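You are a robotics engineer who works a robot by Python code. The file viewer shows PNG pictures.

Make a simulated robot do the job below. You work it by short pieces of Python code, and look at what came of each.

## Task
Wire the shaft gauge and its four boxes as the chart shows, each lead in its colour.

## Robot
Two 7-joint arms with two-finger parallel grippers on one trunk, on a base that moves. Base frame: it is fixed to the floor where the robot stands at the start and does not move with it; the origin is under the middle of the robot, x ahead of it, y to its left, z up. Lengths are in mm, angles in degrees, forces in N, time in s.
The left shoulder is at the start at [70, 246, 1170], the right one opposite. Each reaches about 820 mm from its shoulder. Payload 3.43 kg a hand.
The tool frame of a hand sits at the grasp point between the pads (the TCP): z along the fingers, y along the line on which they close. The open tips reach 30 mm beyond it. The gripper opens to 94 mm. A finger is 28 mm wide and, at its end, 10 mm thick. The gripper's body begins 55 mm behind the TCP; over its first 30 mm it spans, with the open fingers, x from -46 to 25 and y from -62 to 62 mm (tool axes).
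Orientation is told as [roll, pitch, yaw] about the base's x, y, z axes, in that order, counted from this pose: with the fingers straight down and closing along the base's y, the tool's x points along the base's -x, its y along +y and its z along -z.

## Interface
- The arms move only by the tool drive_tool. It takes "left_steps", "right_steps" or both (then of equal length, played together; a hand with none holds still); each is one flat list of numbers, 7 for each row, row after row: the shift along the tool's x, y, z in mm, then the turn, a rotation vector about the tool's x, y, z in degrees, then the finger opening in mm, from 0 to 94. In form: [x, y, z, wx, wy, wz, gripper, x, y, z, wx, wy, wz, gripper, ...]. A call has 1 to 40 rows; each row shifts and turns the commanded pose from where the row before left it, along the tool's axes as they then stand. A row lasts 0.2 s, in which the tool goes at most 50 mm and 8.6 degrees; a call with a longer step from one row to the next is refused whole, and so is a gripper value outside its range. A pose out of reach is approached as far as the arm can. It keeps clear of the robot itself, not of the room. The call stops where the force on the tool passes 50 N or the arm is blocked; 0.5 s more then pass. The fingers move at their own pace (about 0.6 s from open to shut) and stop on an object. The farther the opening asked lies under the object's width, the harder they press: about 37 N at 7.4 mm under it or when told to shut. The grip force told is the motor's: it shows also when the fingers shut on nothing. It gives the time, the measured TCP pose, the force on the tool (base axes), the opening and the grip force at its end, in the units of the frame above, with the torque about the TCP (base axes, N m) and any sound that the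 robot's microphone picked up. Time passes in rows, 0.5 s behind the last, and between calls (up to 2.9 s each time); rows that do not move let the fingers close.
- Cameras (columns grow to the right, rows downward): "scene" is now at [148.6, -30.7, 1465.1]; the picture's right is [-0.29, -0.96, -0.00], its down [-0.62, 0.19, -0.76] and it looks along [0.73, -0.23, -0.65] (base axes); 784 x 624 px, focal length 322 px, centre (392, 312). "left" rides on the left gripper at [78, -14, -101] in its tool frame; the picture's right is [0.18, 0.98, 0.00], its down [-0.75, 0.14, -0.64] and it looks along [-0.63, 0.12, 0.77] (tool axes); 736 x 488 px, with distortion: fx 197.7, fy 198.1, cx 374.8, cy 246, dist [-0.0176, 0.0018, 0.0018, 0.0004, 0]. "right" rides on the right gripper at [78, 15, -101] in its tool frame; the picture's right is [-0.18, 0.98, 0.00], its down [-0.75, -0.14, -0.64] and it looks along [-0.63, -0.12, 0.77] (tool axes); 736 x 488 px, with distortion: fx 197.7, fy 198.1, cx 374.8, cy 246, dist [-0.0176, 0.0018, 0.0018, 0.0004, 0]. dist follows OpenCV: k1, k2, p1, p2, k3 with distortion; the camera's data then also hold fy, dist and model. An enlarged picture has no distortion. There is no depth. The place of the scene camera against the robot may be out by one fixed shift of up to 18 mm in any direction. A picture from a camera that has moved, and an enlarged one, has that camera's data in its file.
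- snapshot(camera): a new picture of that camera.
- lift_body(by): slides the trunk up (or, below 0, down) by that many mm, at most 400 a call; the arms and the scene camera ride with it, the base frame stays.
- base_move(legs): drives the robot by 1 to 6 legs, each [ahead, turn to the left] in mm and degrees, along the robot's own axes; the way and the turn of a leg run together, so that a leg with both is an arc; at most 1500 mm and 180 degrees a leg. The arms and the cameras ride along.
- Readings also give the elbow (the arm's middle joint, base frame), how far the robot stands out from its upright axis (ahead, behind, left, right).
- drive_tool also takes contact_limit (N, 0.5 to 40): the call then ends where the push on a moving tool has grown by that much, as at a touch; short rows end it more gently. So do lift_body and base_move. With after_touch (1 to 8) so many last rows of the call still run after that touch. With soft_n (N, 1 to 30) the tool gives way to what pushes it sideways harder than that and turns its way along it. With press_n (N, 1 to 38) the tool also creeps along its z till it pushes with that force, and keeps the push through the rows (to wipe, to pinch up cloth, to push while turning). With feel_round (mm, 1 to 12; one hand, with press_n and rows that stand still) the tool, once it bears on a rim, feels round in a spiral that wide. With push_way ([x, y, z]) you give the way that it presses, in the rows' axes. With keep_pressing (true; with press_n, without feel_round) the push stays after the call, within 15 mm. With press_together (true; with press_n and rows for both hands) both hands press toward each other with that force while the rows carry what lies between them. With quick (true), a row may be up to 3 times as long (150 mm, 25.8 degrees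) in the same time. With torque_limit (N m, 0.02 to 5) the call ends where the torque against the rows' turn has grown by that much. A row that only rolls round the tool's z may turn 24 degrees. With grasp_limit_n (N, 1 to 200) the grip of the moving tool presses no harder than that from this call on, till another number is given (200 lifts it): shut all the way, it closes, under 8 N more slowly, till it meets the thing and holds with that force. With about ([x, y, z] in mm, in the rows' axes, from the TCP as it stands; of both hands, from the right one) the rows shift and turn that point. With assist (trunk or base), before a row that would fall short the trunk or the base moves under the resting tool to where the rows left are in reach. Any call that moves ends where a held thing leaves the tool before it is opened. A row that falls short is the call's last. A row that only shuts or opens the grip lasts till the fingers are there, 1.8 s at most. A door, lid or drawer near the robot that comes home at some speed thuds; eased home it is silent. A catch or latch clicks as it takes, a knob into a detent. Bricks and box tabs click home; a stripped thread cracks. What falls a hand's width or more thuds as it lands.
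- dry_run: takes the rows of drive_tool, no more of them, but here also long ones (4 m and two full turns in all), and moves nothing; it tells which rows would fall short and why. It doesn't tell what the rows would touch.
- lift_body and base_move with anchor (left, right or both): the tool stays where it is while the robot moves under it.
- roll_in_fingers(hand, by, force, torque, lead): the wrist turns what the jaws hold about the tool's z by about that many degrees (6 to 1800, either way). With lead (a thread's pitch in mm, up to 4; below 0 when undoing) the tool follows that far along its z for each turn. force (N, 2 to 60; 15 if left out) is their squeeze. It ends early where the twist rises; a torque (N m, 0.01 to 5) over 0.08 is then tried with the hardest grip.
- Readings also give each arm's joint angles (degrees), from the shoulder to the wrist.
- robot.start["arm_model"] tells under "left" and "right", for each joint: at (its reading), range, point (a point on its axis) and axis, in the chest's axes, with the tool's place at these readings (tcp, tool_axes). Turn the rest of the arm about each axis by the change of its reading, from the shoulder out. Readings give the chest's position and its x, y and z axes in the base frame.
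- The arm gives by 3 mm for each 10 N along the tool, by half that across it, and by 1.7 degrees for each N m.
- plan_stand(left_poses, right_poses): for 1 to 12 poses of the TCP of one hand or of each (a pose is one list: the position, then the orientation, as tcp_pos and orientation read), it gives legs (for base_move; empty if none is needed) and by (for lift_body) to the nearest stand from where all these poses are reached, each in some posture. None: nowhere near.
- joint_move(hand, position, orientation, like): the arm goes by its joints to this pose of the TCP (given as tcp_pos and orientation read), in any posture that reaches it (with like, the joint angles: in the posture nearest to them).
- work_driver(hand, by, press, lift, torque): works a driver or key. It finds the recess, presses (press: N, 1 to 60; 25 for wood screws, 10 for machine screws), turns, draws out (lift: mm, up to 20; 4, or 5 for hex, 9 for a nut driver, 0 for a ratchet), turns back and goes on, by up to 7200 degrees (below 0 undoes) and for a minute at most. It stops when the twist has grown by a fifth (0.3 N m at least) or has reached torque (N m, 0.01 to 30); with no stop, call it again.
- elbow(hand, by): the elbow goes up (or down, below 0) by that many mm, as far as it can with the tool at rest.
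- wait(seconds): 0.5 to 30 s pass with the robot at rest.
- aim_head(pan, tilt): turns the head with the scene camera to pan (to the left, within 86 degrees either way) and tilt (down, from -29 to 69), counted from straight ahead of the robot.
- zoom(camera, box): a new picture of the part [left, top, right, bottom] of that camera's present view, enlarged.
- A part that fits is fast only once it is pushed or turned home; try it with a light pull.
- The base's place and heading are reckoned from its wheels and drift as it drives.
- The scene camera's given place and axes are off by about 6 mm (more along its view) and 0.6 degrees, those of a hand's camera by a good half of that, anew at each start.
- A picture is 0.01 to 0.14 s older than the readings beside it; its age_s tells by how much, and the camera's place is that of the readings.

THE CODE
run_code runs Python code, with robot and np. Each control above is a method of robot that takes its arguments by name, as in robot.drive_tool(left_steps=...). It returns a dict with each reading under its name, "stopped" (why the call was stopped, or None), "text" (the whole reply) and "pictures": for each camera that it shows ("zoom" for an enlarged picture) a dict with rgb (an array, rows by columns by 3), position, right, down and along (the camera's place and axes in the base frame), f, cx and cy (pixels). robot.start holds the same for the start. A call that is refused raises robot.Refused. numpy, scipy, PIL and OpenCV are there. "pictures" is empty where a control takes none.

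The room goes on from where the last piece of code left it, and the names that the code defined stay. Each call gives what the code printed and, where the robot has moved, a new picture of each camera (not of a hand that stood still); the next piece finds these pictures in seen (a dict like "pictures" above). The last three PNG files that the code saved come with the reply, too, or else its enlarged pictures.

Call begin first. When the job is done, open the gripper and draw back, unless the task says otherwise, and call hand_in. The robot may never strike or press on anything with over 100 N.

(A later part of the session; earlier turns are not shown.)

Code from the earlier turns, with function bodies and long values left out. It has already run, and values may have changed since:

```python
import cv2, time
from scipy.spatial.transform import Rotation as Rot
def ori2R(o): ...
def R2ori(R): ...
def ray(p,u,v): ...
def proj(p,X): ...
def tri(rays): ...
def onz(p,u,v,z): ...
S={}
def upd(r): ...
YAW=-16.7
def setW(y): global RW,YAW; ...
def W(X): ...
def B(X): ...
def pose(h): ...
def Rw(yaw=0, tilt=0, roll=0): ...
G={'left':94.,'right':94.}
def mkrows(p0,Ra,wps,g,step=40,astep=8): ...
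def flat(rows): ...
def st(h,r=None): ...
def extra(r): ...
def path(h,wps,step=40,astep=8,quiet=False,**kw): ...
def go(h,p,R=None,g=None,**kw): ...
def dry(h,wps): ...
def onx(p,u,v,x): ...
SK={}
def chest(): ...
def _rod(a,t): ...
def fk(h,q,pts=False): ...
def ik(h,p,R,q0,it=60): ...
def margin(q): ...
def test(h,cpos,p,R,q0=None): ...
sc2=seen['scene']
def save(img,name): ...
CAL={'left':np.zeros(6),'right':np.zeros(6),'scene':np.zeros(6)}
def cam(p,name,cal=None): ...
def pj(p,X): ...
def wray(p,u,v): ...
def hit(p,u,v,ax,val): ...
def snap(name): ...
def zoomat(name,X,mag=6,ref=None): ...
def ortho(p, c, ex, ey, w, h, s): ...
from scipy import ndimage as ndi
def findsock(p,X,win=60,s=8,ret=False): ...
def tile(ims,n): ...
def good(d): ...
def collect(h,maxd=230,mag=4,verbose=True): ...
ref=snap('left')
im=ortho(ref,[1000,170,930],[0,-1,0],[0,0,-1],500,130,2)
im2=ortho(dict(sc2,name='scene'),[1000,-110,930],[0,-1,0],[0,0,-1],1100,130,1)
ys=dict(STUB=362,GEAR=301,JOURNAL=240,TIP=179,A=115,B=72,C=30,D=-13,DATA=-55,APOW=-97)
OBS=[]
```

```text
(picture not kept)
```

```python
views=[([880,260,965],Rw(30,20),[880,-230,965],Rw(35,20)),
([890,300,975],Rw(-10,25,20),[890,-150,975],Rw(10,25,20)),
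([890,130,990],Rw(0,10,-20),[890,-430,990],Rw(0,10,-20)),
([900,-40,950],Rw(-10,45,0),[900,-480,950],Rw(35,40,0)),
([930,330,945],Rw(0,30,0),[900,-330,965],Rw(-35,20,0))]
for pl,Rl,pr,Rr in views:
    go('left',pl,Rl,step=30,quiet=True);go('right',pr,Rr,step=30,quiet=True);st('left');st('right')
    collect('left');collect('right')
from scipy.optimize import least_squares
KS=list(SK)
def bundle(obs,posenoise=True):
    ts=sorted(set((o['h'],o['t']) for o in obs));ti={t:i for i,t in enumerate(ts)}
    base=[cam(o['p'],o['h'],np.zeros(6)) for o in obs]
    O=np.array([b[0] for b in base]);RR=np.array([b[1] for b in base]);XY=np.array([o['xy'] for o in obs])
    hi=np.array([o['h']=='right' for o in obs]).astype(int);ki=np.array([KS.index(o['k']) for o in obs]);vi=np.array([ti[(o['h'],o['t'])] for o in obs])
    X0=np.array([SK[k] for k in KS])
    def f(x):
        C=x[:12].reshape(2,6);X=x[12:72].reshape(20,3);N=x[72:].reshape(-1,6)
        c=C[hi]+N[vi]
        d=np.einsum('nji,nj->ni',RR,X[ki]-O)-c[:,:3]
        d=Rot.from_rotvec(np.radians(c[:,3:])).inv().apply(d)
        e=(d[:,:2]/d[:,2:]-XY)/0.0004
        return np.r_[e.ravel(),(C/np.array([4,4,4,.5,.5,.5])).ravel(),((X-X0)/30).ravel(),(N/np.array([.2,.2,.2,.07,.07,.07])).ravel()]
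    x0=np.r_[np.zeros(12),X0.ravel(),np.zeros(6*len(ts))]
    s=least_squares(f,x0,loss='soft_l1',f_scale=2)
    cov=np.linalg.inv(s.jac.T@s.jac);sd=np.sqrt(np.diag(cov))
    print('rms',np.sqrt(np.mean(s.fun[:2*len(obs)]**2)),'n',len(obs))
    print(s.x[:12].reshape(2,6));print(sd[:12].reshape(2,6));print(s.x[72:].reshape(-1,6))
    return s.x[:12].reshape(2,6),s.x[12:72].reshape(20,3),sd[12:72].reshape(20,3)
C,X,sd=bundle(OBS)
for k,x,s_ in zip(KS,X,sd): print(k,x,s_)
save(np.zeros((8,8,3),np.uint8),'a')
```

```text
left p [879.09 259.56 965.6 ] rpy [  0.  -20.1  29.8] F [-0.19 -0.06  0.1 ] M [-0.   -0.02  0.  ] op 93.6 gf 0.0 stop None t 33.1
right p [ 879.49 -229.66  963.7 ] rpy [  0.  -19.8  34.8] F [-0.25 -0.91  0.  ] M [0.03 0.02 0.05] op 93.8 gf 0.2 stop None t 33.1
left [('STUB', [364.4, 920.4]), ('GEAR', [303.6, 920.1]), ('TIP', [182.5, 919.6]), ('A', [116.3, 919.2]), ('B', [74.5, 919.0])]
right [('APOW', [-94.6, 923.6]), ('5V', [-152.0, 923.2]), ('12V', [-195.3, 923.0]), ('24V', [-238.7, 922.7]), ('CPOW', [-346.5, 922.1]), ('CNET', [-394.0, 921.8]), ('CSTART', [-441.6, 921.5])]
left p [891.38 300.73 974.7 ] rpy [ 22.1 -23.1 -19. ] F [0.23 0.28 0.  ] M [-0.01  0.02  0.02] op 93.6 gf 0.1 stop None t 36.5
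right p [ 889.63 -149.67  975.6 ] rpy [ 21.9 -23.2   0.9] F [ 0.18 -0.26 -0.6 ] M [-0.01  0.01  0.01] op 93.8 gf 0.1 stop None t 36.5
left [('STUB', [363.8, 921.3]), ('GEAR', [303.1, 921.1]), ('JOURNAL', [242.6, 920.9]), ('A', [116.4, 920.5])]
right [('C', [31.0, 922.5]), ('APOW', [-94.7, 921.6]), ('5V', [-152.6, 921.2])]
left p [888.42 131.02 991.7 ] rpy [-20.5  -9.5   3.3] F [0.45 0.24 0.7 ] M [-0.03  0.01 -0.01] op 93.6 gf 0.1 stop None t 41.0
right p [ 893.92 -431.21  988.1 ] rpy [-20.3  -9.6   3.4] F [-0.16 -0.15 -0.1 ] M [-0.01  0.01  0.02] op 93.8 gf 0.1 stop None t 41.0
left [('TIP', [182.7, 920.4]), ('A', [116.5, 920.3]), ('B', [74.8, 920.2]), ('DATA', [-50.0, 920.1])]
right [('24V', [-238.2, 925.0]), ('GAUGE', [-298.6, 925.1]), ('CSTART', [-440.9, 925.5]), ('RPOW', [-503.0, 925.6])]
left p [900.67 -41.01 949.  ] rpy [  0.1 -45.  -10. ] F [-0.49 -0.46  1.1 ] M [0.03 0.01 0.03] op 93.6 gf 0.0 stop None t 44.8
right p [ 898.3  -479.59  950.4 ] rpy [ -0.1 -40.   35.2] F [ 0.88 -0.15  0.5 ] M [-0.01 -0.01  0.01] op 93.8 gf 0.1 stop None t 44.8
left [('TIP', [184.4, 922.2]), ('A', [117.7, 921.9]), ('B', [75.6, 921.8]), ('D', [-8.2, 921.5]), ('DATA', [-50.0, 921.3]), ('APOW', [-91.5, 921.3]), ('12V', [-191.5, 920.9]), ('24V', [-234.3, 920.8])]
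right [('CPOW', [-347.4, 924.6]), ('CNET', [-394.7, 924.4]), ('CSTART', [-442.0, 924.1]), ('RNET', [-550.2, 923.6]), ('RSTART', [-596.6, 923.3])]
left p [932.1  329.24 946.9 ] rpy [ -0.1 -30.1  -0.1] F [ 0.18  0.79 -0.8 ] M [ 0.03 -0.02  0.01] op 93.6 gf 0.1 stop None t 50.7
right p [ 899.94 -330.53  966.4 ] rpy [  0.2 -19.9 -35.1] F [ 0.6   0.08 -0.3 ] M [-0.03 -0.05  0.01] op 93.8 gf 0.0 stop None t 50.7
left [('STUB', [361.7, 920.1]), ('GEAR', [301.1, 919.8]), ('TIP', [180.7, 919.3]), ('A', [115.1, 919.0])]
right [('12V', [-194.1, 921.3]), ('24V', [-237.9, 921.2]), ('CPOW', [-347.3, 921.3]), ('CNET', [-395.5, 921.2]), ('CSTART', [-443.7, 921.1])]
rms 0.33682329525359567 n 85
[[ 0.26  1.43 -1.11  0.35 -0.19 -0.19]
 [ 2.6  -0.58  0.87  0.23  0.12 -0.41]]
[[0.31 0.52 0.37 0.1  0.06 0.05]
 [0.25 0.45 0.3  0.08 0.07 0.05]]
[[-0.06 -0.58  0.12  0.2  -0.    0.04]
 [-0.09 -0.14  0.18  0.05  0.03  0.01]
 [-0.09  0.11  0.15 -0.06 -0.07 -0.01]
 [ 0.23  0.04 -0.1  -0.02  0.05  0.02]
 [-0.41  0.03  0.61 -0.01 -0.1  -0.  ]
 [ 0.06 -0.08 -0.16  0.06  0.01  0.01]
 [-0.02  0.09 -0.29 -0.04  0.05 -0.  ]
 [ 0.4   0.38 -0.4  -0.1   0.02 -0.06]
 [-0.02 -0.17  0.04  0.05 -0.06 -0.  ]
 [ 0.95  0.11  0.45 -0.1   0.09 -0.11]
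 [-0.1  -0.09 -0.08  0.04  0.04 -0.09]
 [-0.14  0.15 -0.09 -0.07 -0.04 -0.05]
 [ 0.03 -0.02  0.05 -0.01 -0.01  0.02]
 [ 0.   -0.09  0.08  0.08  0.02  0.11]
 [-0.09 -0.18  0.    0.07 -0.05  0.04]
 [-0.06  0.35 -0.44 -0.08  0.02  0.07]]
STUB [988.49 360.98 922.66] [0.82 0.52 0.6 ]
GEAR [987.75 301.31 922.63] [0.58 0.41 0.53]
JOURNAL [987.16 241.7  922.56] [0.51 0.37 0.5 ]
TIP [986.67 181.94 922.37] [0.42 0.35 0.46]
A [986.14 116.32 922.22] [0.38 0.35 0.44]
B [985.71  74.76 922.14] [0.37 0.35 0.42]
C [985.25  33.2  922.09] [0.4  0.35 0.42]
D [984.84  -8.54 922.  ] [0.4  0.34 0.41]
DATA [984.42 -50.27 921.92] [0.42 0.34 0.41]
APOW [983.89 -91.79 921.88] [0.4  0.33 0.41]
5V [ 983.21 -149.34  921.89] [0.4  0.35 0.42]
12V [ 983.02 -192.5   921.8 ] [0.37 0.32 0.42]
24V [ 982.64 -235.81  921.76] [0.4  0.32 0.44]
GAUGE [ 981.78 -296.27  921.96] [0.34 0.34 0.41]
CPOW [ 981.45 -343.66  921.99] [0.3  0.35 0.41]
CNET [ 980.96 -391.15  922.05] [0.31 0.35 0.41]
CSTART [ 980.54 -438.66  922.09] [0.34 0.35 0.42]
RPOW [ 980.36 -501.07  922.02] [0.52 0.4  0.47]
RNET [ 979.   -547.41  922.48] [0.75 0.33 0.5 ]
RSTART [ 978.3  -594.05  922.63] [0.7  0.36 0.51]
at 51 s; pictures: scene, right, left, a.png
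```

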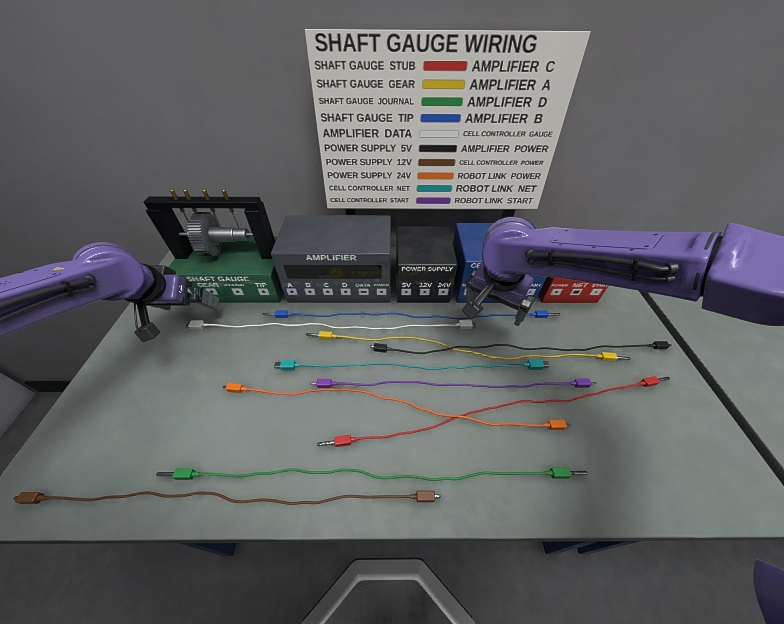

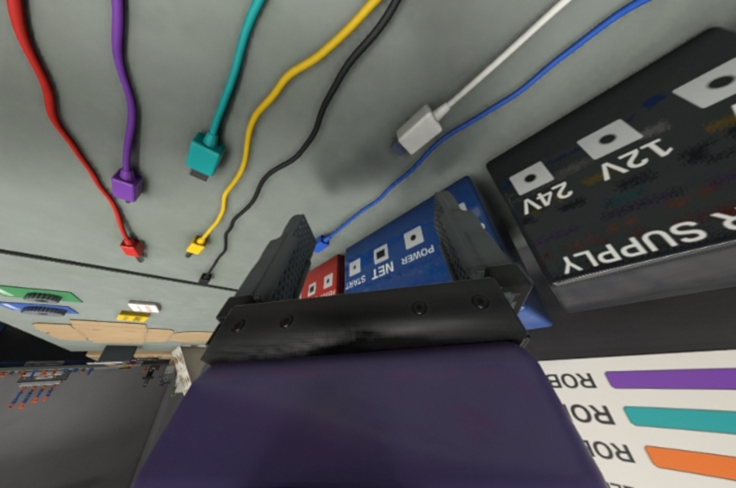

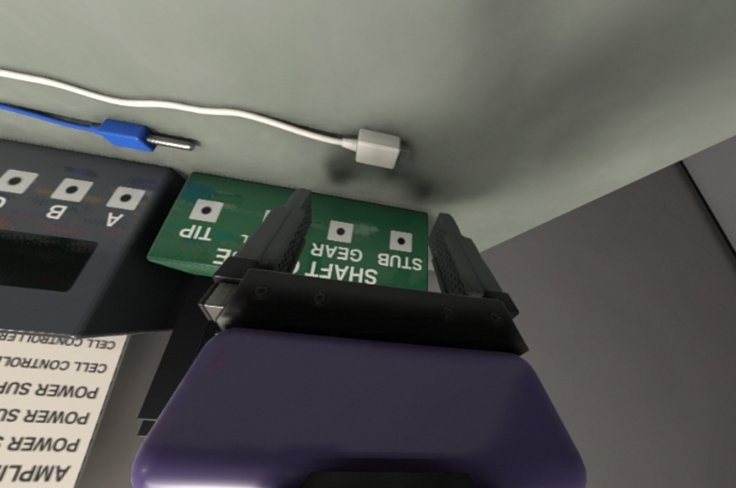

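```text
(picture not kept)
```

```python
CAL['left']=C[0].copy();CAL['right']=C[1].copy()
Xb=[B(x) for x in X]
sl=np.polyfit(X[:,1],X[:,0],1);print(sl)
setW(-16.7-np.degrees(np.arctan(sl[0])));print(YAW)
for k,x in zip(KS,Xb): SK[k]=W(x)
print({k:v.round(1).tolist() for k,v in SK.items()})
XF=np.mean([v[0] for v in SK.values()]);print(XF)
def grid(im,c,ax,s,stepmm=10,sg=(-1,-1),lab=True):
    # ax: indices of the coordinates along picture right and down; sg their signs
    im=np.ascontiguousarray(im).copy();h,w=im.shape[:2]
    for dim,(n,a,sgn) in enumerate([(w,ax[0],sg[0]),(h,ax[1],sg[1])]):
        half=n/s/2
        for val in np.arange(np.ceil((c[a]-half)/stepmm)*stepmm,c[a]+half,stepmm):
            px=int(round((val-c[a])*sgn*s+(n-1)/2))
            if dim==0:
                cv2.line(im,(px,0),(px,8),(255,255,0),1);cv2.line(im,(px,h-8),(px,h),(255,255,0),1)
                cv2.putText(im,'%g'%val,(px-12,20),0,0.36,(255,255,0),1)
            else:
                cv2.line(im,(0,px),(8,px),(255,255,0),1);cv2.line(im,(w-8,px),(w,px),(255,255,0),1)
                cv2.putText(im,'%g'%val,(10,px+4),0,0.36,(255,255,0),1)
    return im
def front(p,c,w=90,h=70,s=8,st_=10): return grid(ortho(p,c,[0,-1,0],[0,0,-1],w,h,s),c,(1,2),s,st_)
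def top(p,c,w=90,h=70,s=8,st_=10): return grid(ortho(p,c,[0,-1,0],[-1,0,0],w,h,s),c,(1,0),s,st_)
c=np.array([XF,SK['GEAR'][1],905]);p=zoomat('left',c,4);a=front(p,c,60,70)
c=np.array([XF,SK['24V'][1],905]);p=zoomat('right',c,3);b=front(p,c,60,70)
save(tile([a,b],2),'a')
p1=robot.zoom(camera='left',box=[320,110,440,190])['pictures']['zoom'];p1['name']='left'
p2=robot.zoom(camera='right',box=[360,90,480,170])['pictures']['zoom'];p2['name']='right'
save(p1['rgb'],'b');save(p2['rgb'],'c')
```

```text
[  0.01 984.86]
-17.28059620204592
{'STUB': [984.8, 371.0, 922.7], 'GEAR': [984.6, 311.3, 922.6], 'JOURNAL': [984.7, 251.7, 922.6], 'TIP': [984.8, 191.9, 922.4], 'A': [984.9, 126.3, 922.2], 'B': [984.9, 84.7, 922.1], 'C': [984.9, 43.2, 922.1], 'D': [984.9, 1.4, 922.0], 'DATA': [984.9, -40.3, 921.9], 'APOW': [984.8, -81.8, 921.9], '5V': [984.7, -139.4, 921.9], '12V': [984.9, -182.5, 921.8], '24V': [985.0, -225.8, 921.8], 'GAUGE': [984.7, -286.3, 922.0], 'CPOW': [984.9, -333.7, 922.0], 'CNET': [984.9, -381.2, 922.0], 'CSTART': [984.9, -428.7, 922.1], 'RPOW': [985.4, -491.1, 922.0], 'RNET': [984.5, -537.5, 922.5], 'RSTART': [984.3, -584.1, 922.6]}
984.810648285991
at 51 s; pictures: a.png, b.png, c.png
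```

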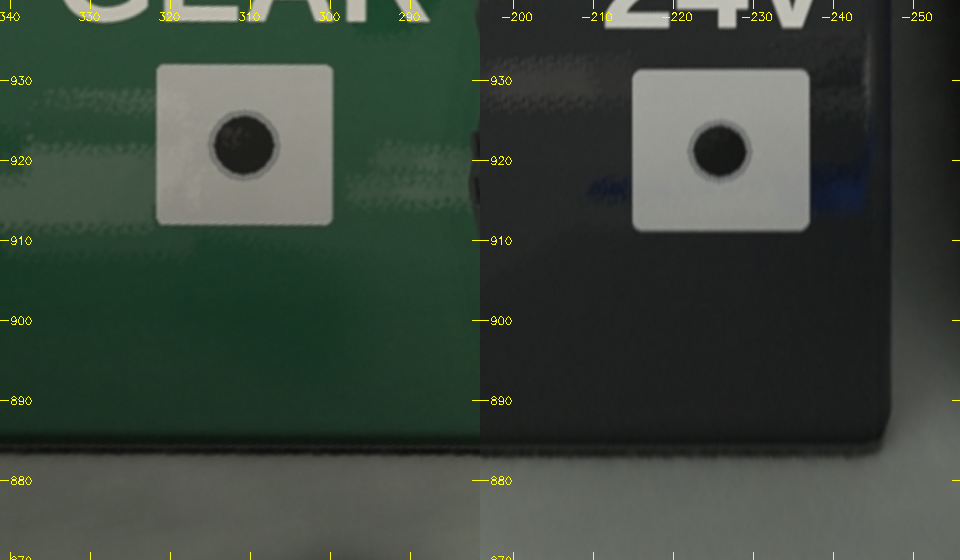

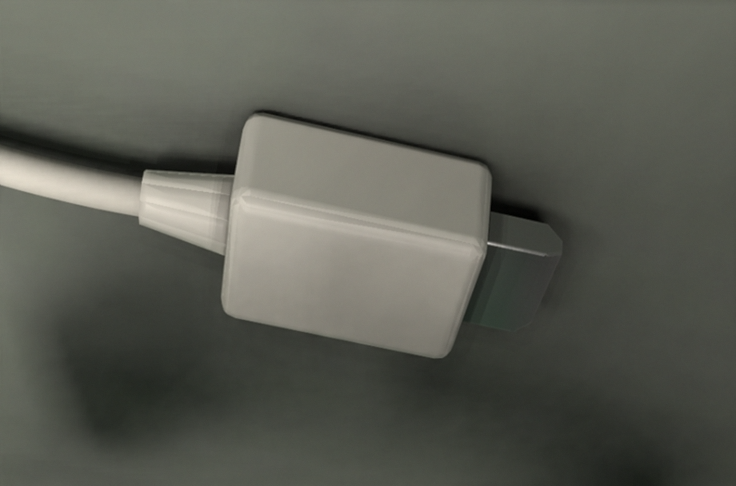

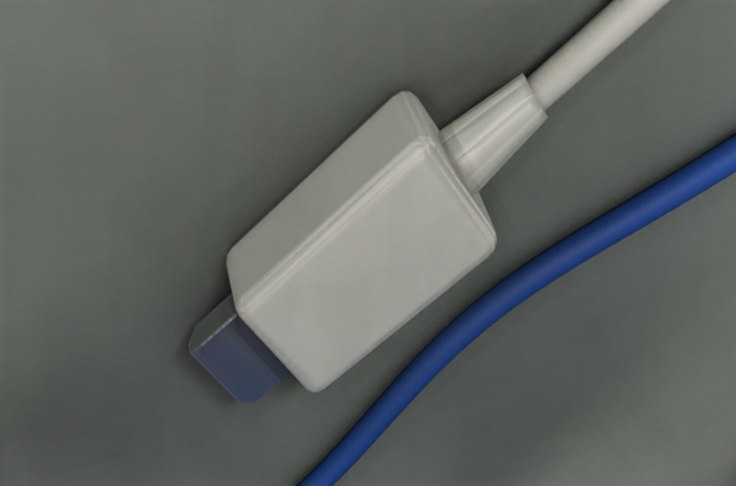

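```python
ZT=882.8
for uv in [(250,109),(494,166)]: print('bottom',hit(p1,*uv,2,ZT))
for H in (11,12,13,14):
    print(H,[hit(p1,*uv,2,ZT+H)[:2] for uv in [(240,195),(489,251),(219,315),(448,362)]])
for uv in [(408,87),(224,258)]: print('bottom',hit(p2,*uv,2,ZT))
for H in (11,12,13,14):
    print(H,[hit(p2,*uv,2,ZT+H)[:2] for uv in [(428,138),(237,310),(500,243),(314,396)]])
# park hands
PARK={'left':[760,420,1080],'right':[760,-620,1080]}
def park(h):
    p,R=pose(h)
    return path(h,[([min(p[0],880),p[1],max(p[2],990)],None),(PARK[h],Rw(0,30))],step=35,quiet=True)
park('left');park('right');st('left');st('right')
ref=snap('scene');SO=[]
for k,X in SK.items():
    p=zoomat('scene',X+[0,18,-5],6,ref);d=findsock(p,X+[0,18,-5],win=56,s=6)
    if d is not None and d['off']<1:
        u,v=pj(p,d['X']);SO.append((k,{a:b for a,b in p.items() if a!='rgb'},np.array([u,v])));print(k,d['X']-X,d['wh'])
save(np.zeros((8,8,3),np.uint8),'a')
```

```text
bottom [903.65 316.7  882.8 ]
bottom [903.92 343.96 882.8 ]
11 [array([904.84, 317.12]), array([905.15, 344.34]), array([922.33, 316.19]), array([922.44, 344.29])]
12 [array([903.93, 317.16]), array([904.24, 344.12]), array([921.25, 316.24]), array([921.36, 344.07])]
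13 [array([903.02, 317.2 ]), array([903.33, 343.9 ]), array([920.17, 316.3 ]), array([920.28, 343.85])]
14 [array([902.11, 317.25]), array([902.41, 343.68]), array([919.09, 316.35]), array([919.21, 343.63])]
bottom [ 903.94 -258.47  882.8 ]
bottom [ 903.82 -285.74  882.8 ]
11 [array([ 904.22, -258.59]), array([ 904.29, -285.71]), array([ 920.84, -258.45]), array([ 921.24, -285.91])]
12 [array([ 903.65, -258.49]), array([ 903.72, -285.42]), array([ 920.15, -258.36]), array([ 920.55, -285.62])]
13 [array([ 903.09, -258.4 ]), array([ 903.16, -285.13]), array([ 919.47, -258.26]), array([ 919.86, -285.33])]
14 [array([ 902.52, -258.3 ]), array([ 902.59, -284.84]), array([ 918.78, -258.17]), array([ 919.17, -285.04])]
left p [ 755.57  422.62 1076.4 ] rpy [ -0.2  -30.     0.18] F [0.07 0.44 1.  ] M [-0.    0.01 -0.01] op 93.6 gf 0.1 stop None t 55.9
right p [ 758.87 -619.12 1080.4 ] rpy [  0.1  -29.8   -0.42] F [ 0.36  0.85 -0.5 ] M [ 0.01 -0.03  0.  ] op 93.8 gf 0.0 stop None t 55.9
STUB [ 0.   21.56 -1.56] (np.float64(22.833333333333332), np.float64(20.833333333333332))
GEAR [ 0.   19.77 -1.12] (np.float64(22.833333333333332), np.float64(20.333333333333332))
JOURNAL [ 0.   18.22 -0.8 ] (np.float64(22.666666666666668), np.float64(20.5))
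TIP [ 0.   16.97 -0.46] (np.float64(22.666666666666668), np.float64(20.666666666666668))
A [ 0.   15.78 -0.15] (np.float64(23.0), np.float64(20.666666666666668))
B [ 0.   15.15  0.09] (np.float64(22.833333333333332), np.float64(20.666666666666668))
C [ 0.   14.54  0.41] (np.float64(22.666666666666668), np.float64(20.333333333333332))
D [ 0.   14.17  0.62] (np.float64(22.666666666666668), np.float64(20.666666666666668))
DATA [ 0.   13.87  0.83] (np.float64(22.666666666666668), np.float64(20.333333333333332))
APOW [ 0.   13.43  1.34] (np.float64(22.333333333333332), np.float64(20.666666666666668))
5V [ 0.   13.22  1.7 ] (np.float64(22.5), np.float64(20.5))
12V [ 0.   12.87  1.73] (np.float64(22.5), np.float64(20.5))
24V [ 0.   12.78  1.9 ] (np.float64(22.5), np.float64(20.5))
GAUGE [ 0.   12.84  2.08] (np.float64(22.5), np.float64(20.5))
CPOW [ 0.   12.84  2.21] (np.float64(22.333333333333332), np.float64(20.333333333333332))
CNET [ 0.   13.04  2.44] (np.float64(22.333333333333332), np.float64(20.5))
CSTART [ 0.   13.3   2.48] (np.float64(22.5), np.float64(20.333333333333332))
RPOW [ 0.   13.79  2.38] (np.float64(22.166666666666668), np.float64(20.5))
RNET [ 0.   14.65  2.92] (np.float64(22.166666666666668), np.float64(20.333333333333332))
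RSTART [ 0.   15.34  3.19] (np.float64(22.166666666666668), np.float64(20.5))
at 56 s; pictures: scene, right, left, a.png
```

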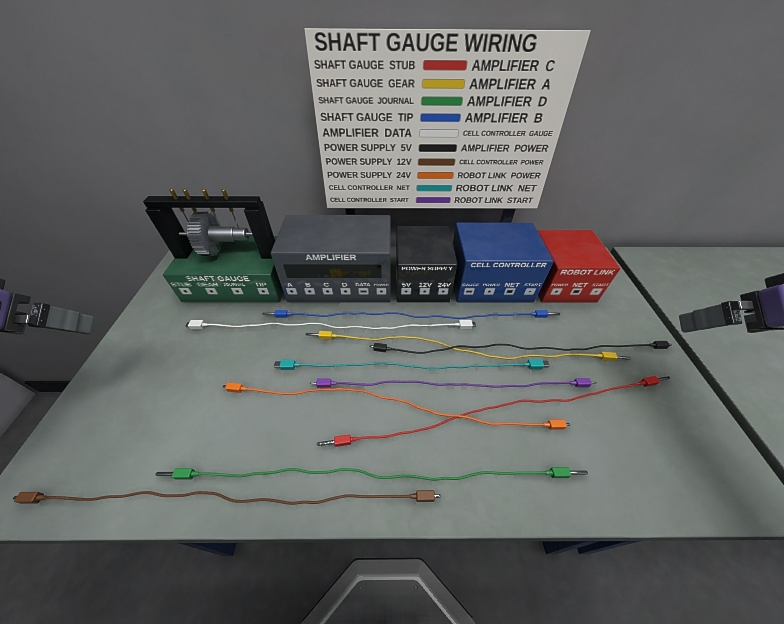

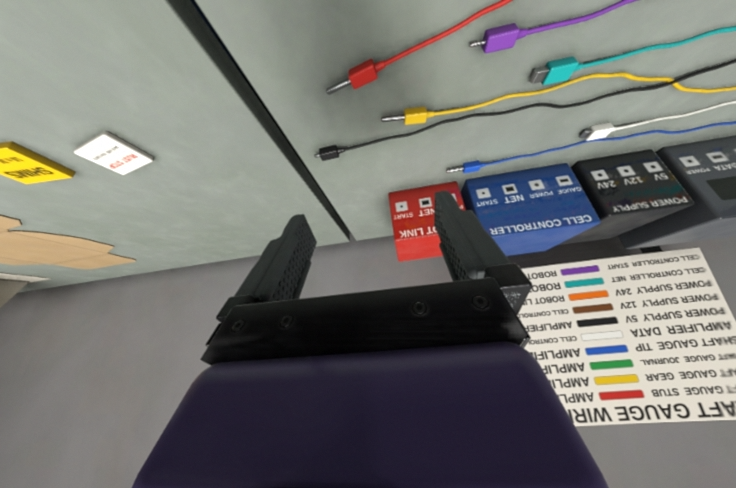

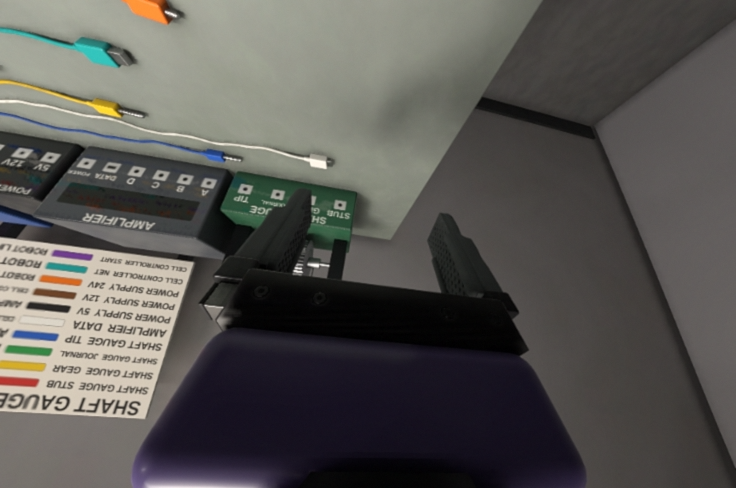

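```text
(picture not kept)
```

```python
def fs(c):
    CAL['scene']=c
    return np.r_[np.concatenate([(pj(p,SK[k])-uv)/1.5 for k,p,uv in SO]),c/np.array([12,12,12,.6,.6,.6])]
s=least_squares(fs,np.zeros(6));CAL['scene']=s.x;print(s.x,np.abs(s.fun).max())
def tablemap(name='a',z=None):
    ref=snap('scene');z=ZT+8 if z is None else z
    c=np.array([750,-100,z]);out=ortho(ref,c,[0,-1,0],[-1,0,0],1300,560,1.2)
    for y in(330,40,-240,-530):
        for x in(900,650):
            p=zoomat('scene',[x,y,z],3,ref)
            im=ortho(p,c,[0,-1,0],[-1,0,0],1300,560,1.2);m=ndi.binary_erosion(ortho(dict(p,rgb=np.full_like(p['rgb'],255)),c,[0,-1,0],[-1,0,0],1300,560,1.2)[...,0]>250,iterations=2)
            out[m]=im[m]
    out=grid(out,c,(1,0),1.2,50);save(out,name);return out
tablemap()
ims=[]
for h,c in [('right',[760,-630,ZT+12]),('right',[755,-485,ZT+12]),('left',[795,105,ZT+12])]:
    c=np.array(c,float)
    ims.append(top(zoomat(h,c,3),c,90,60,5));ims.append(top(zoomat('scene',c,6),c,90,60,5))
save(tile(ims,2),'b')
```

```text
[ 3.29  0.13  5.45 -0.03  0.74  0.24] 1.2366190604073328
at 56 s; pictures: a.png, b.png
```

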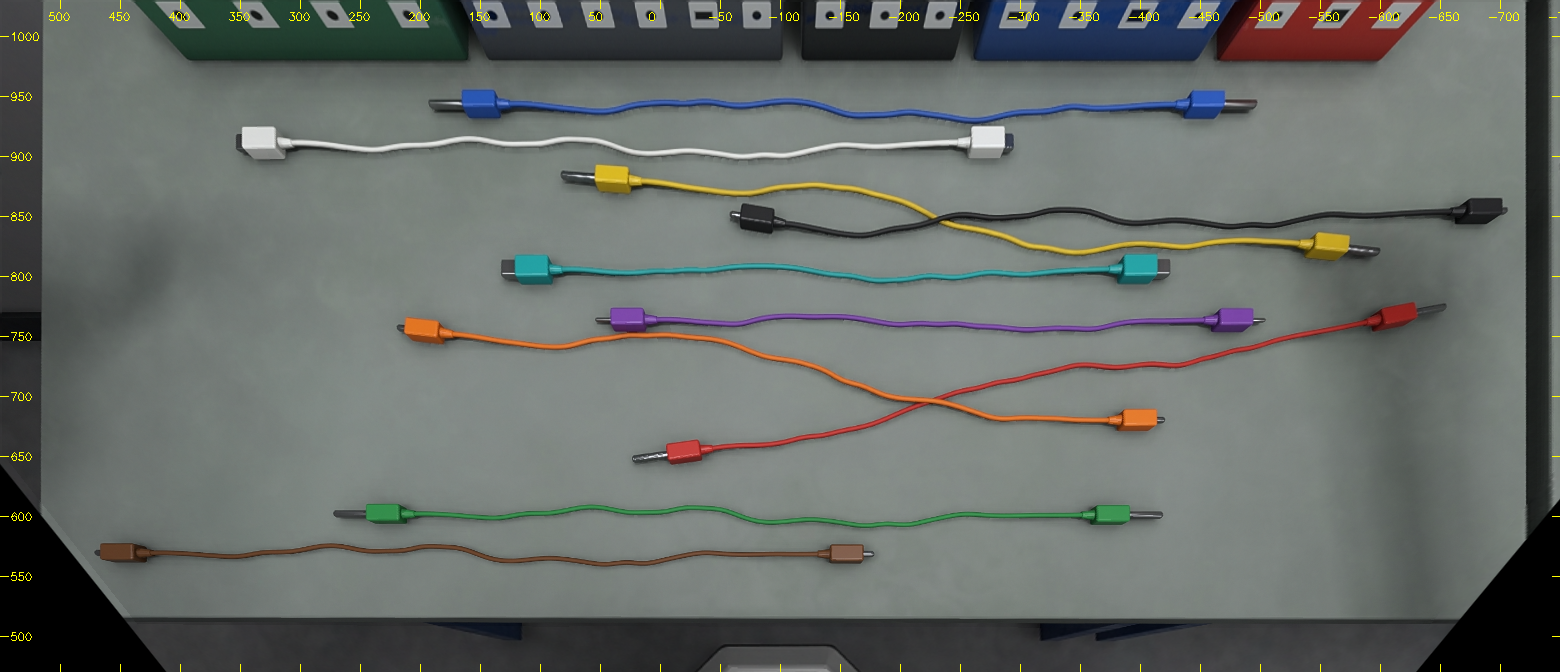

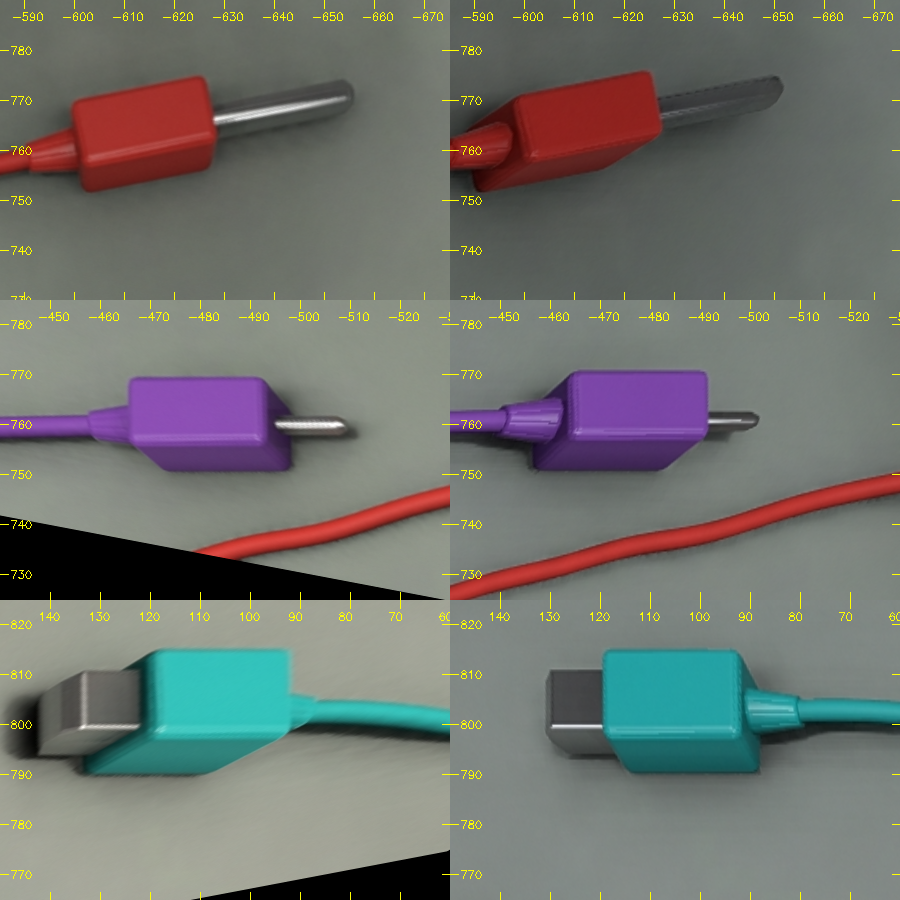

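```python
TILT=25
CT=np.array([14.,0,30])
def corner(h):
    p,R=pose(h);return p+R@CT
def goc(h,c,R,g=None,**kw): return go(h,np.array(c,float)-R@CT,R,g,**kw)
def rel(h,d,g=None,n=None,**kw):
    p,R=pose(h);d=np.array(d,float)
    if n: kw['step']=np.linalg.norm(d)/n+1e-6
    return go(h,p+d,R,g,**kw)
def fine(h,p,R,tol=0.5,atol=0.35,it=3):
    for i in range(it):
        pc,Rc_=pose(h)
        if np.linalg.norm(pc-p)<tol and np.degrees(np.linalg.norm(Rot.from_matrix(Rc_.T@R).as_rotvec()))<atol: break
        r=go(h,p,R,quiet=True)
        if r['stopped']: print('STOP',r['stopped']);break
for h,c in [('left',[850,330,ZT+12]),('right',[900,-560,ZT+12])]:
    R=Rw(0,TILT)
    goc(h,np.array(c)+[0,0,30],R,30,step=30);goc(h,c,R);print('corner',corner(h))
    rel(h,[0,0,-18],n=18,contact_limit=2);print('corner',corner(h))
    r=upd(robot.wait(seconds=0.5));st(h);print('corner',corner(h))
    rel(h,[0,0,30]);print('corner',corner(h))
```

```text
>> left joints allow a turn about the tool's z of: [210.0, -130.0]
left p [852.33 326.   958.1 ] rpy [ -0.   -25.3    0.18] F [ 0.28 -0.23  0.3 ] M [-0.02 -0.06 -0.02] op 30.4 gf 0.1 stop None t 57.7
   >> left joints allow a turn about the tool's z of: [210.0, -130.0]
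left p [850.65 332.08 927.4 ] rpy [ -0.1  -24.6   -0.32] F [ 0.53  1.   -0.2 ] M [-0.01  0.01 -0.01] op 30.4 gf 0.2 stop None t 58.4
corner [850.41 332.03 894.3 ]
   >> left joints allow a turn about the tool's z of: [210.0, -130.0]
left p [849.54 331.94 913.1 ] rpy [ -0.   -24.7   -0.22] F [ 0.44 -0.07  1.  ] M [0.01 0.03 0.01] op 30.4 gf 0.1 stop None t 62.4
corner [849.36 331.94 879.99]
left p [849.45 331.91 913.1 ] rpy [ -0.   -24.7   -0.22] F [-0.01  1.04  0.1 ] M [-0.01 -0.    0.01] op 30.0 gf 0.0 stop None t 62.9
corner [849.26 331.91 879.99]
   >> left joints allow a turn about the tool's z of: [210.0, -130.0]
left p [848.83 331.2  944.4 ] rpy [  0.   -24.8   -0.22] F [ 0.82 -0.27  0.9 ] M [ 0.01  0.   -0.01] op 30.2 gf 0.1 stop None t 63.7
corner [848.71 331.2  911.29]
   >> right joints allow a turn about the tool's z of: [220.0, -200.0]
right p [ 901.13 -558.    958.  ] rpy [  0.2  -25.2    0.18] F [-0.15  0.16  0.  ] M [ 0.   -0.01 -0.03] op 30.1 gf 0.0 stop None t 65.7
   >> right joints allow a turn about the tool's z of: [230.0, -200.0]
right p [ 899.33 -559.61  929.6 ] rpy [ -0.3  -25.1    0.38] F [-0.57 -0.18 -0.5 ] M [-0.02  0.    0.01] op 30.1 gf 0.1 stop None t 66.5
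corner [ 899.38 -559.77  896.49]
   >> right joints allow a turn about the tool's z of: [230.0, -200.0]
   >> stopped in row 18 (right hand): the force on the tool changed by as much as was asked; the commanded pose now lies on the row's line, as far along as the tool got
right p [ 900.94 -561.1   912.6 ] rpy [ -0.3  -25.1    0.38] F [ 0.15 -0.16  0.2 ] M [ 0.03 -0.06 -0.02] op 30.0 gf 0.0 stop stopped in row 18 (right hand): the force on the tool changed by as much as was asked; the commanded pose now lies on the row's line, as far along as the tool got t 70.8
corner [ 900.99 -561.26  879.49]
right p [ 900.94 -561.1   912.6 ] rpy [ -0.5  -25.1    0.38] F [-0.54  0.04  0.5 ] M [-0.04  0.03 -0.03] op 30.0 gf 0.1 stop None t 71.3
corner [ 900.99 -561.36  879.5 ]
   >> right joints allow a turn about the tool's z of: [220.0, -200.0]
right p [ 903.91 -561.22  943.2 ] rpy [ -0.5  -25.1    0.38] F [-0.2   0.98  0.  ] M [-0.01  0.04 -0.01] op 30.1 gf 0.1 stop None t 72.1
corner [ 903.96 -561.49  910.1 ]
at 72 s; pictures: scene, right, left
```

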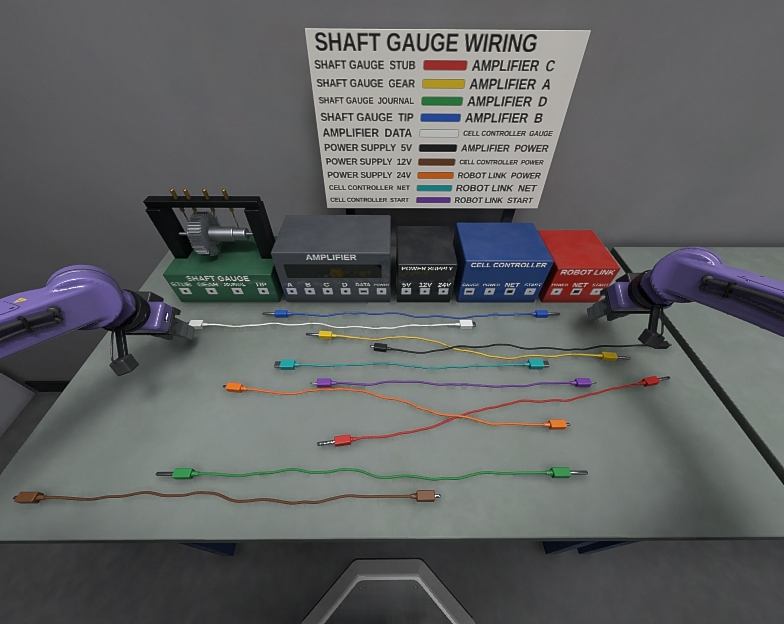

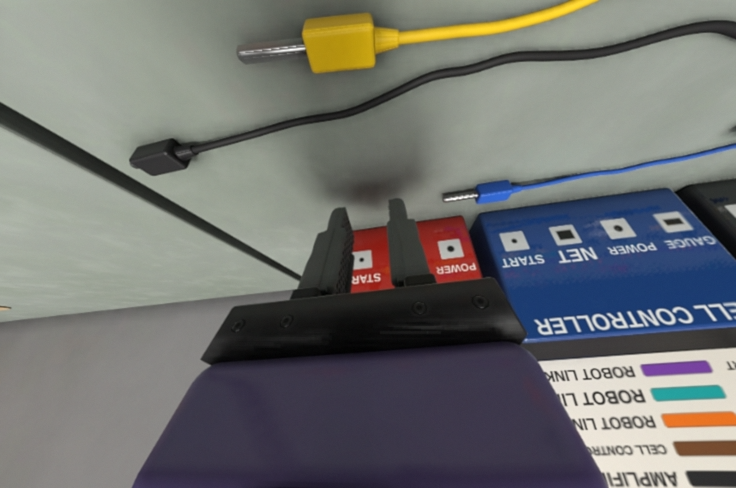

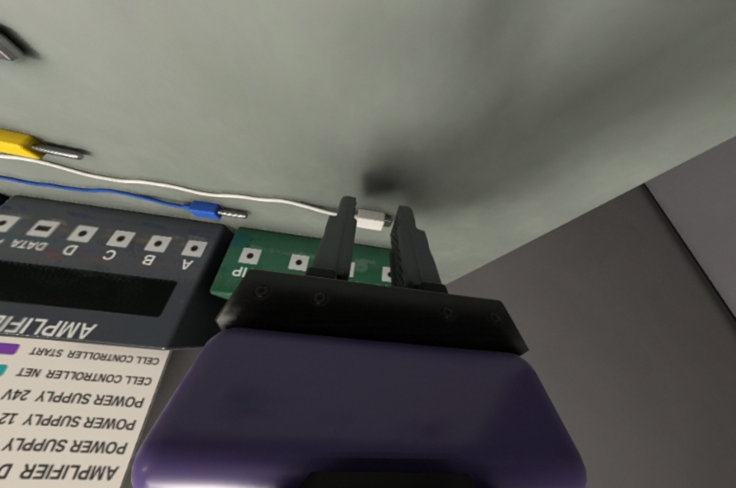

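```python
h='left'
rel(h,[0,0,30],94,quiet=True)
p,R=pose(h)
ims=[]
for sy in(47,-47):
    c=p+R@np.array([0,sy,5]);z=zoomat(h,c,4)
    ims.append(grid(ortho(z,c,R[:,0],R[:,2],60,70,7),np.array([0,0,5]),(0,2),7,10,(1,1)))
c=p+R@np.array([0,47,5]);z=zoomat('scene',c,6)
ims.append(grid(ortho(z,c,R[:,0],R[:,2],60,70,7),np.array([0,0,5]),(0,2),7,10,(1,1)))
save(tile(ims,3),'a')
# rail ends
z=snap(h);o,Rc_=cam(z,h)
for uv in[(217,325),(527,352),(133,470),(585,470)]:
    o,d=wray(z,*uv);o=R.T@(o-p);d=R.T@d;print(uv,o+d*(25-o[0])/d[0])
print('cam in tool',o)
st(h)
def raw(h,d,g=None,n=1,extra_rows=0,**kw):
    p,R=pose(h);g=G[h] if g is None else g;G[h]=g
    rows=[list(R.T@np.array(d,float)/n)+[0,0,0,g]]*n+[[0,0,0,0,0,0,g]]*extra_rows
    return upd(robot.drive_tool(**{h+'_steps':flat(rows)},**kw))
for d in [[0,0,0],[0,0,0],[0,0,-1],[0,0,-1],[0,0,-1],[0,0,-1],[0,0,1],[0,0,1],[0,0,1],[0,0,1],[0,1,0],[0,1,0],[0,1,0],[0,-1,0],[0,-1,0],[0,-1,0],[1,0,0],[1,0,0],[-1,0,0],[-1,0,0]]:
    raw(h,d);print(d,pose(h)[0]-p,S['left_orientation'],chest()[0],S['time_s'])
```

```text
(217, 325) [ 25.   -44.93 -79.67]
(527, 352) [ 25.    38.92 -79.43]
(133, 470) [  25.    -43.78 -103.06]
(585, 470) [  25.     37.22 -102.47]
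cam in tool [  75.88  -15.56 -103.82]
left p [849.29 332.07 972.7 ] rpy [ -0.1  -24.8   -0.32] F [-0.09  0.29  0.1 ] M [-0.01 -0.06 -0.01] op 94.0 gf 0.0 stop None t 73.0
[0, 0, 0] [-0.23 -0.28  0.2 ] [-0.1, -24.8, -17.6] [ 297.94  -97.6  1168.1 ] 73.3
[0, 0, 0] [-0.16 -0.15  0.  ] [-0.1, -24.8, -17.6] [ 298.01  -97.48 1168.1 ] 73.6
[0, 0, -1] [-0.13 -0.25  0.  ] [-0.1, -24.8, -17.6] [ 298.04  -97.57 1168.1 ] 73.9
[0, 0, -1] [-1.64 -1.45 -0.4 ] [-0.1, -24.8, -17.6] [ 298.04  -97.57 1168.1 ] 74.4
[0, 0, -1] [-0.2  -2.05 -2.1 ] [-0.1, -24.8, -17.6] [ 298.04  -97.57 1168.1 ] 75.0
[0, 0, -1] [-1.59 -1.96 -3.4 ] [-0.1, -24.8, -17.6] [ 298.04  -97.57 1168.1 ] 75.6
[0, 0, 1] [-1.68 -1.99 -2.9 ] [-0.1, -24.8, -17.6] [ 298.04  -97.57 1168.1 ] 76.0
[0, 0, 1] [-1.38 -0.95 -2.2 ] [-0.1, -24.8, -17.6] [ 298.04  -97.57 1168.1 ] 76.5
[0, 0, 1] [-0.93 -0.71 -0.4 ] [-0.1, -24.8, -17.6] [ 298.01  -97.48 1168.1 ] 77.2
[0, 0, 1] [-0.75 -0.97  0.1 ] [-0.1, -24.8, -17.6] [ 298.04  -97.57 1168.1 ] 77.7
[0, 1, 0] [-0.53 -1.    1.2 ] [-0.1, -24.8, -17.6] [ 298.04  -97.57 1168.1 ] 78.0
[0, 1, 0] [-0.53 -1.    1.2 ] [-0.1, -24.8, -17.6] [ 298.04  -97.57 1168.1 ] 78.3
[0, 1, 0] [-0.88  1.82  1.7 ] [-0.2, -24.8, -17.6] [ 298.01  -97.48 1168.1 ] 79.1
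[0, -1, 0] [-0.7   1.56  1.3 ] [-0.1, -24.8, -17.6] [ 298.04  -97.57 1168.1 ] 79.4
[0, -1, 0] [ 0.16 -1.52 -0.2 ] [-0.1, -24.8, -17.6] [ 298.04  -97.57 1168.1 ] 80.1
[0, -1, 0] [-0.39 -0.43  0.7 ] [-0.1, -24.8, -17.6] [ 298.04  -97.57 1168.1 ] 80.7
[1, 0, 0] [-0.26 -0.5   0.7 ] [-0.1, -24.8, -17.6] [ 298.04  -97.57 1168.1 ] 81.0
[1, 0, 0] [ 1.72 -1.14  0.5 ] [-0.1, -24.8, -17.6] [ 298.04  -97.57 1168.1 ] 81.8
[-1, 0, 0] [ 0.77 -1.12  1.1 ] [-0.1, -24.8, -17.6] [ 298.01  -97.48 1168.1 ] 82.3
[-1, 0, 0] [-0.48 -3.18  2.1 ] [-0.1, -24.8, -17.6] [ 298.04  -97.57 1168.1 ] 82.9
at 83 s; pictures: scene, left, a.png
```

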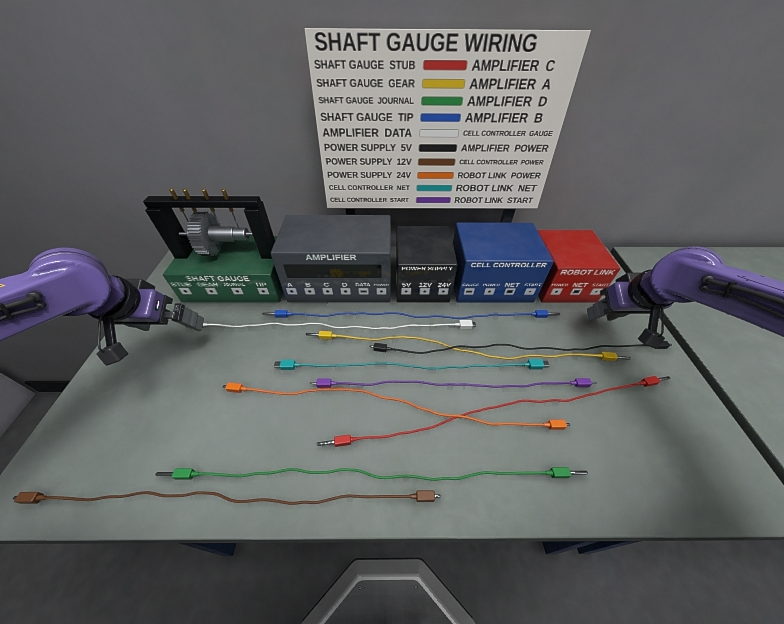

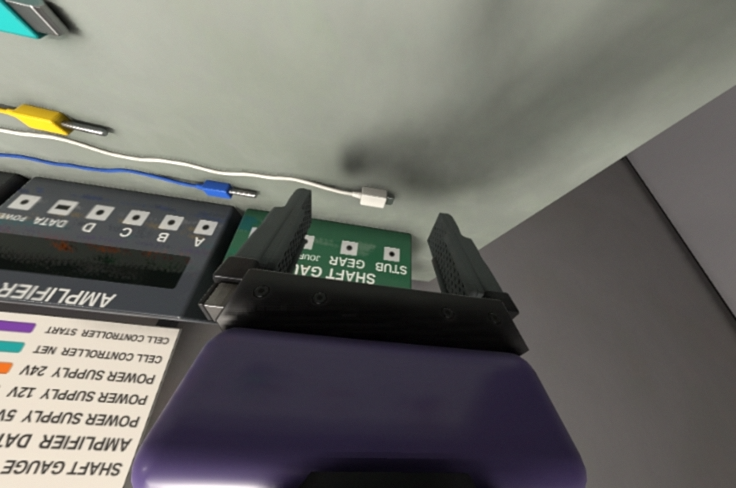

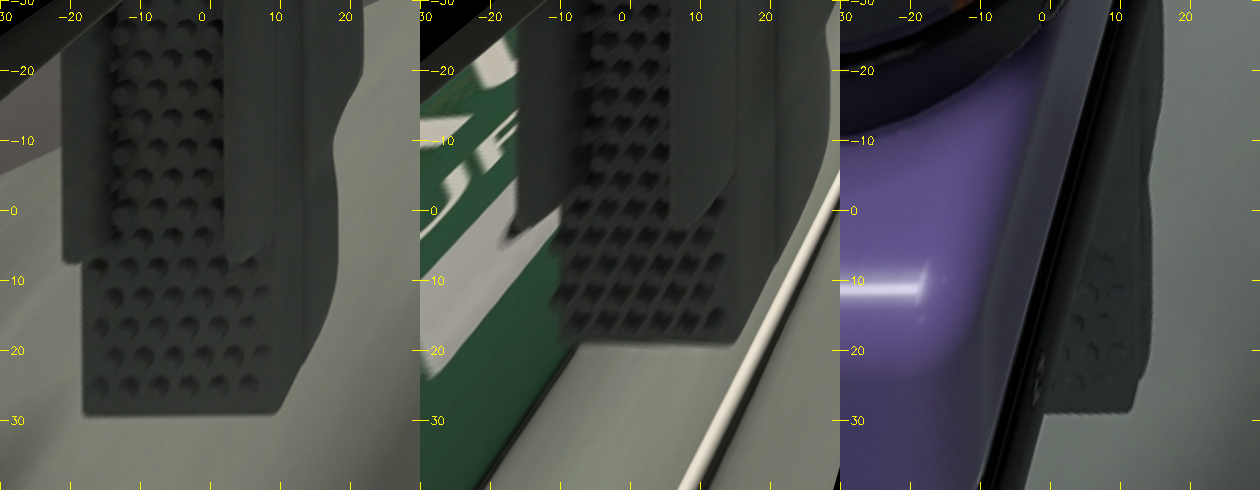

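```python
def toolcam(z,h):
    p,R=pose(h);o,Rc_=cam(z,h);return R.T@(o-p),R.T@Rc_
rel('right',[0,0,30],94,quiet=True)
ims=[];MOUNT={}
for h,sg in(('left',1),('right',-1)):
    for op in(94,40,14,0):
        raw(h,[0,0,0],op,extra_rows=2);p,R=pose(h);o=S[h+'_opening']
        c=p+R@np.array([-4,sg*o/2,20]);z=zoomat(h,c,5)
        ims.append(grid(ortho(z,c,R[:,0],R[:,2],46,40,8),np.array([-4,0,20]),(0,2),8,5,(1,1)))
        print(h,o,toolcam(z,h)[0])
    MOUNT[h]=toolcam(z,h)
    c=p+R@np.array([10,0,20]);z=zoomat(h,c,6)
    save(grid(ortho(z,c,R[:,1],R[:,2],40,40,14),np.array([0,0,20]),(1,2),14,5,(1,1)),'b' if h=='left' else 'c')
save(tile(ims,4),'a')
```

```text
left 94.0 [  77.03  -12.31 -103.3 ]
left 40.0 [  77.15  -12.24 -103.35]
left 13.9 [  77.2   -12.39 -103.24]
left 0.0 [  77.2   -12.39 -103.24]
right 94.0 [  76.87   18.82 -100.7 ]
right 39.9 [  77.     18.82 -100.66]
right 14.0 [  77.05   18.82 -100.57]
right 0.0 [  77.     18.82 -100.66]
at 92 s; pictures: scene, right, left, b.png, c.png, a.png
```

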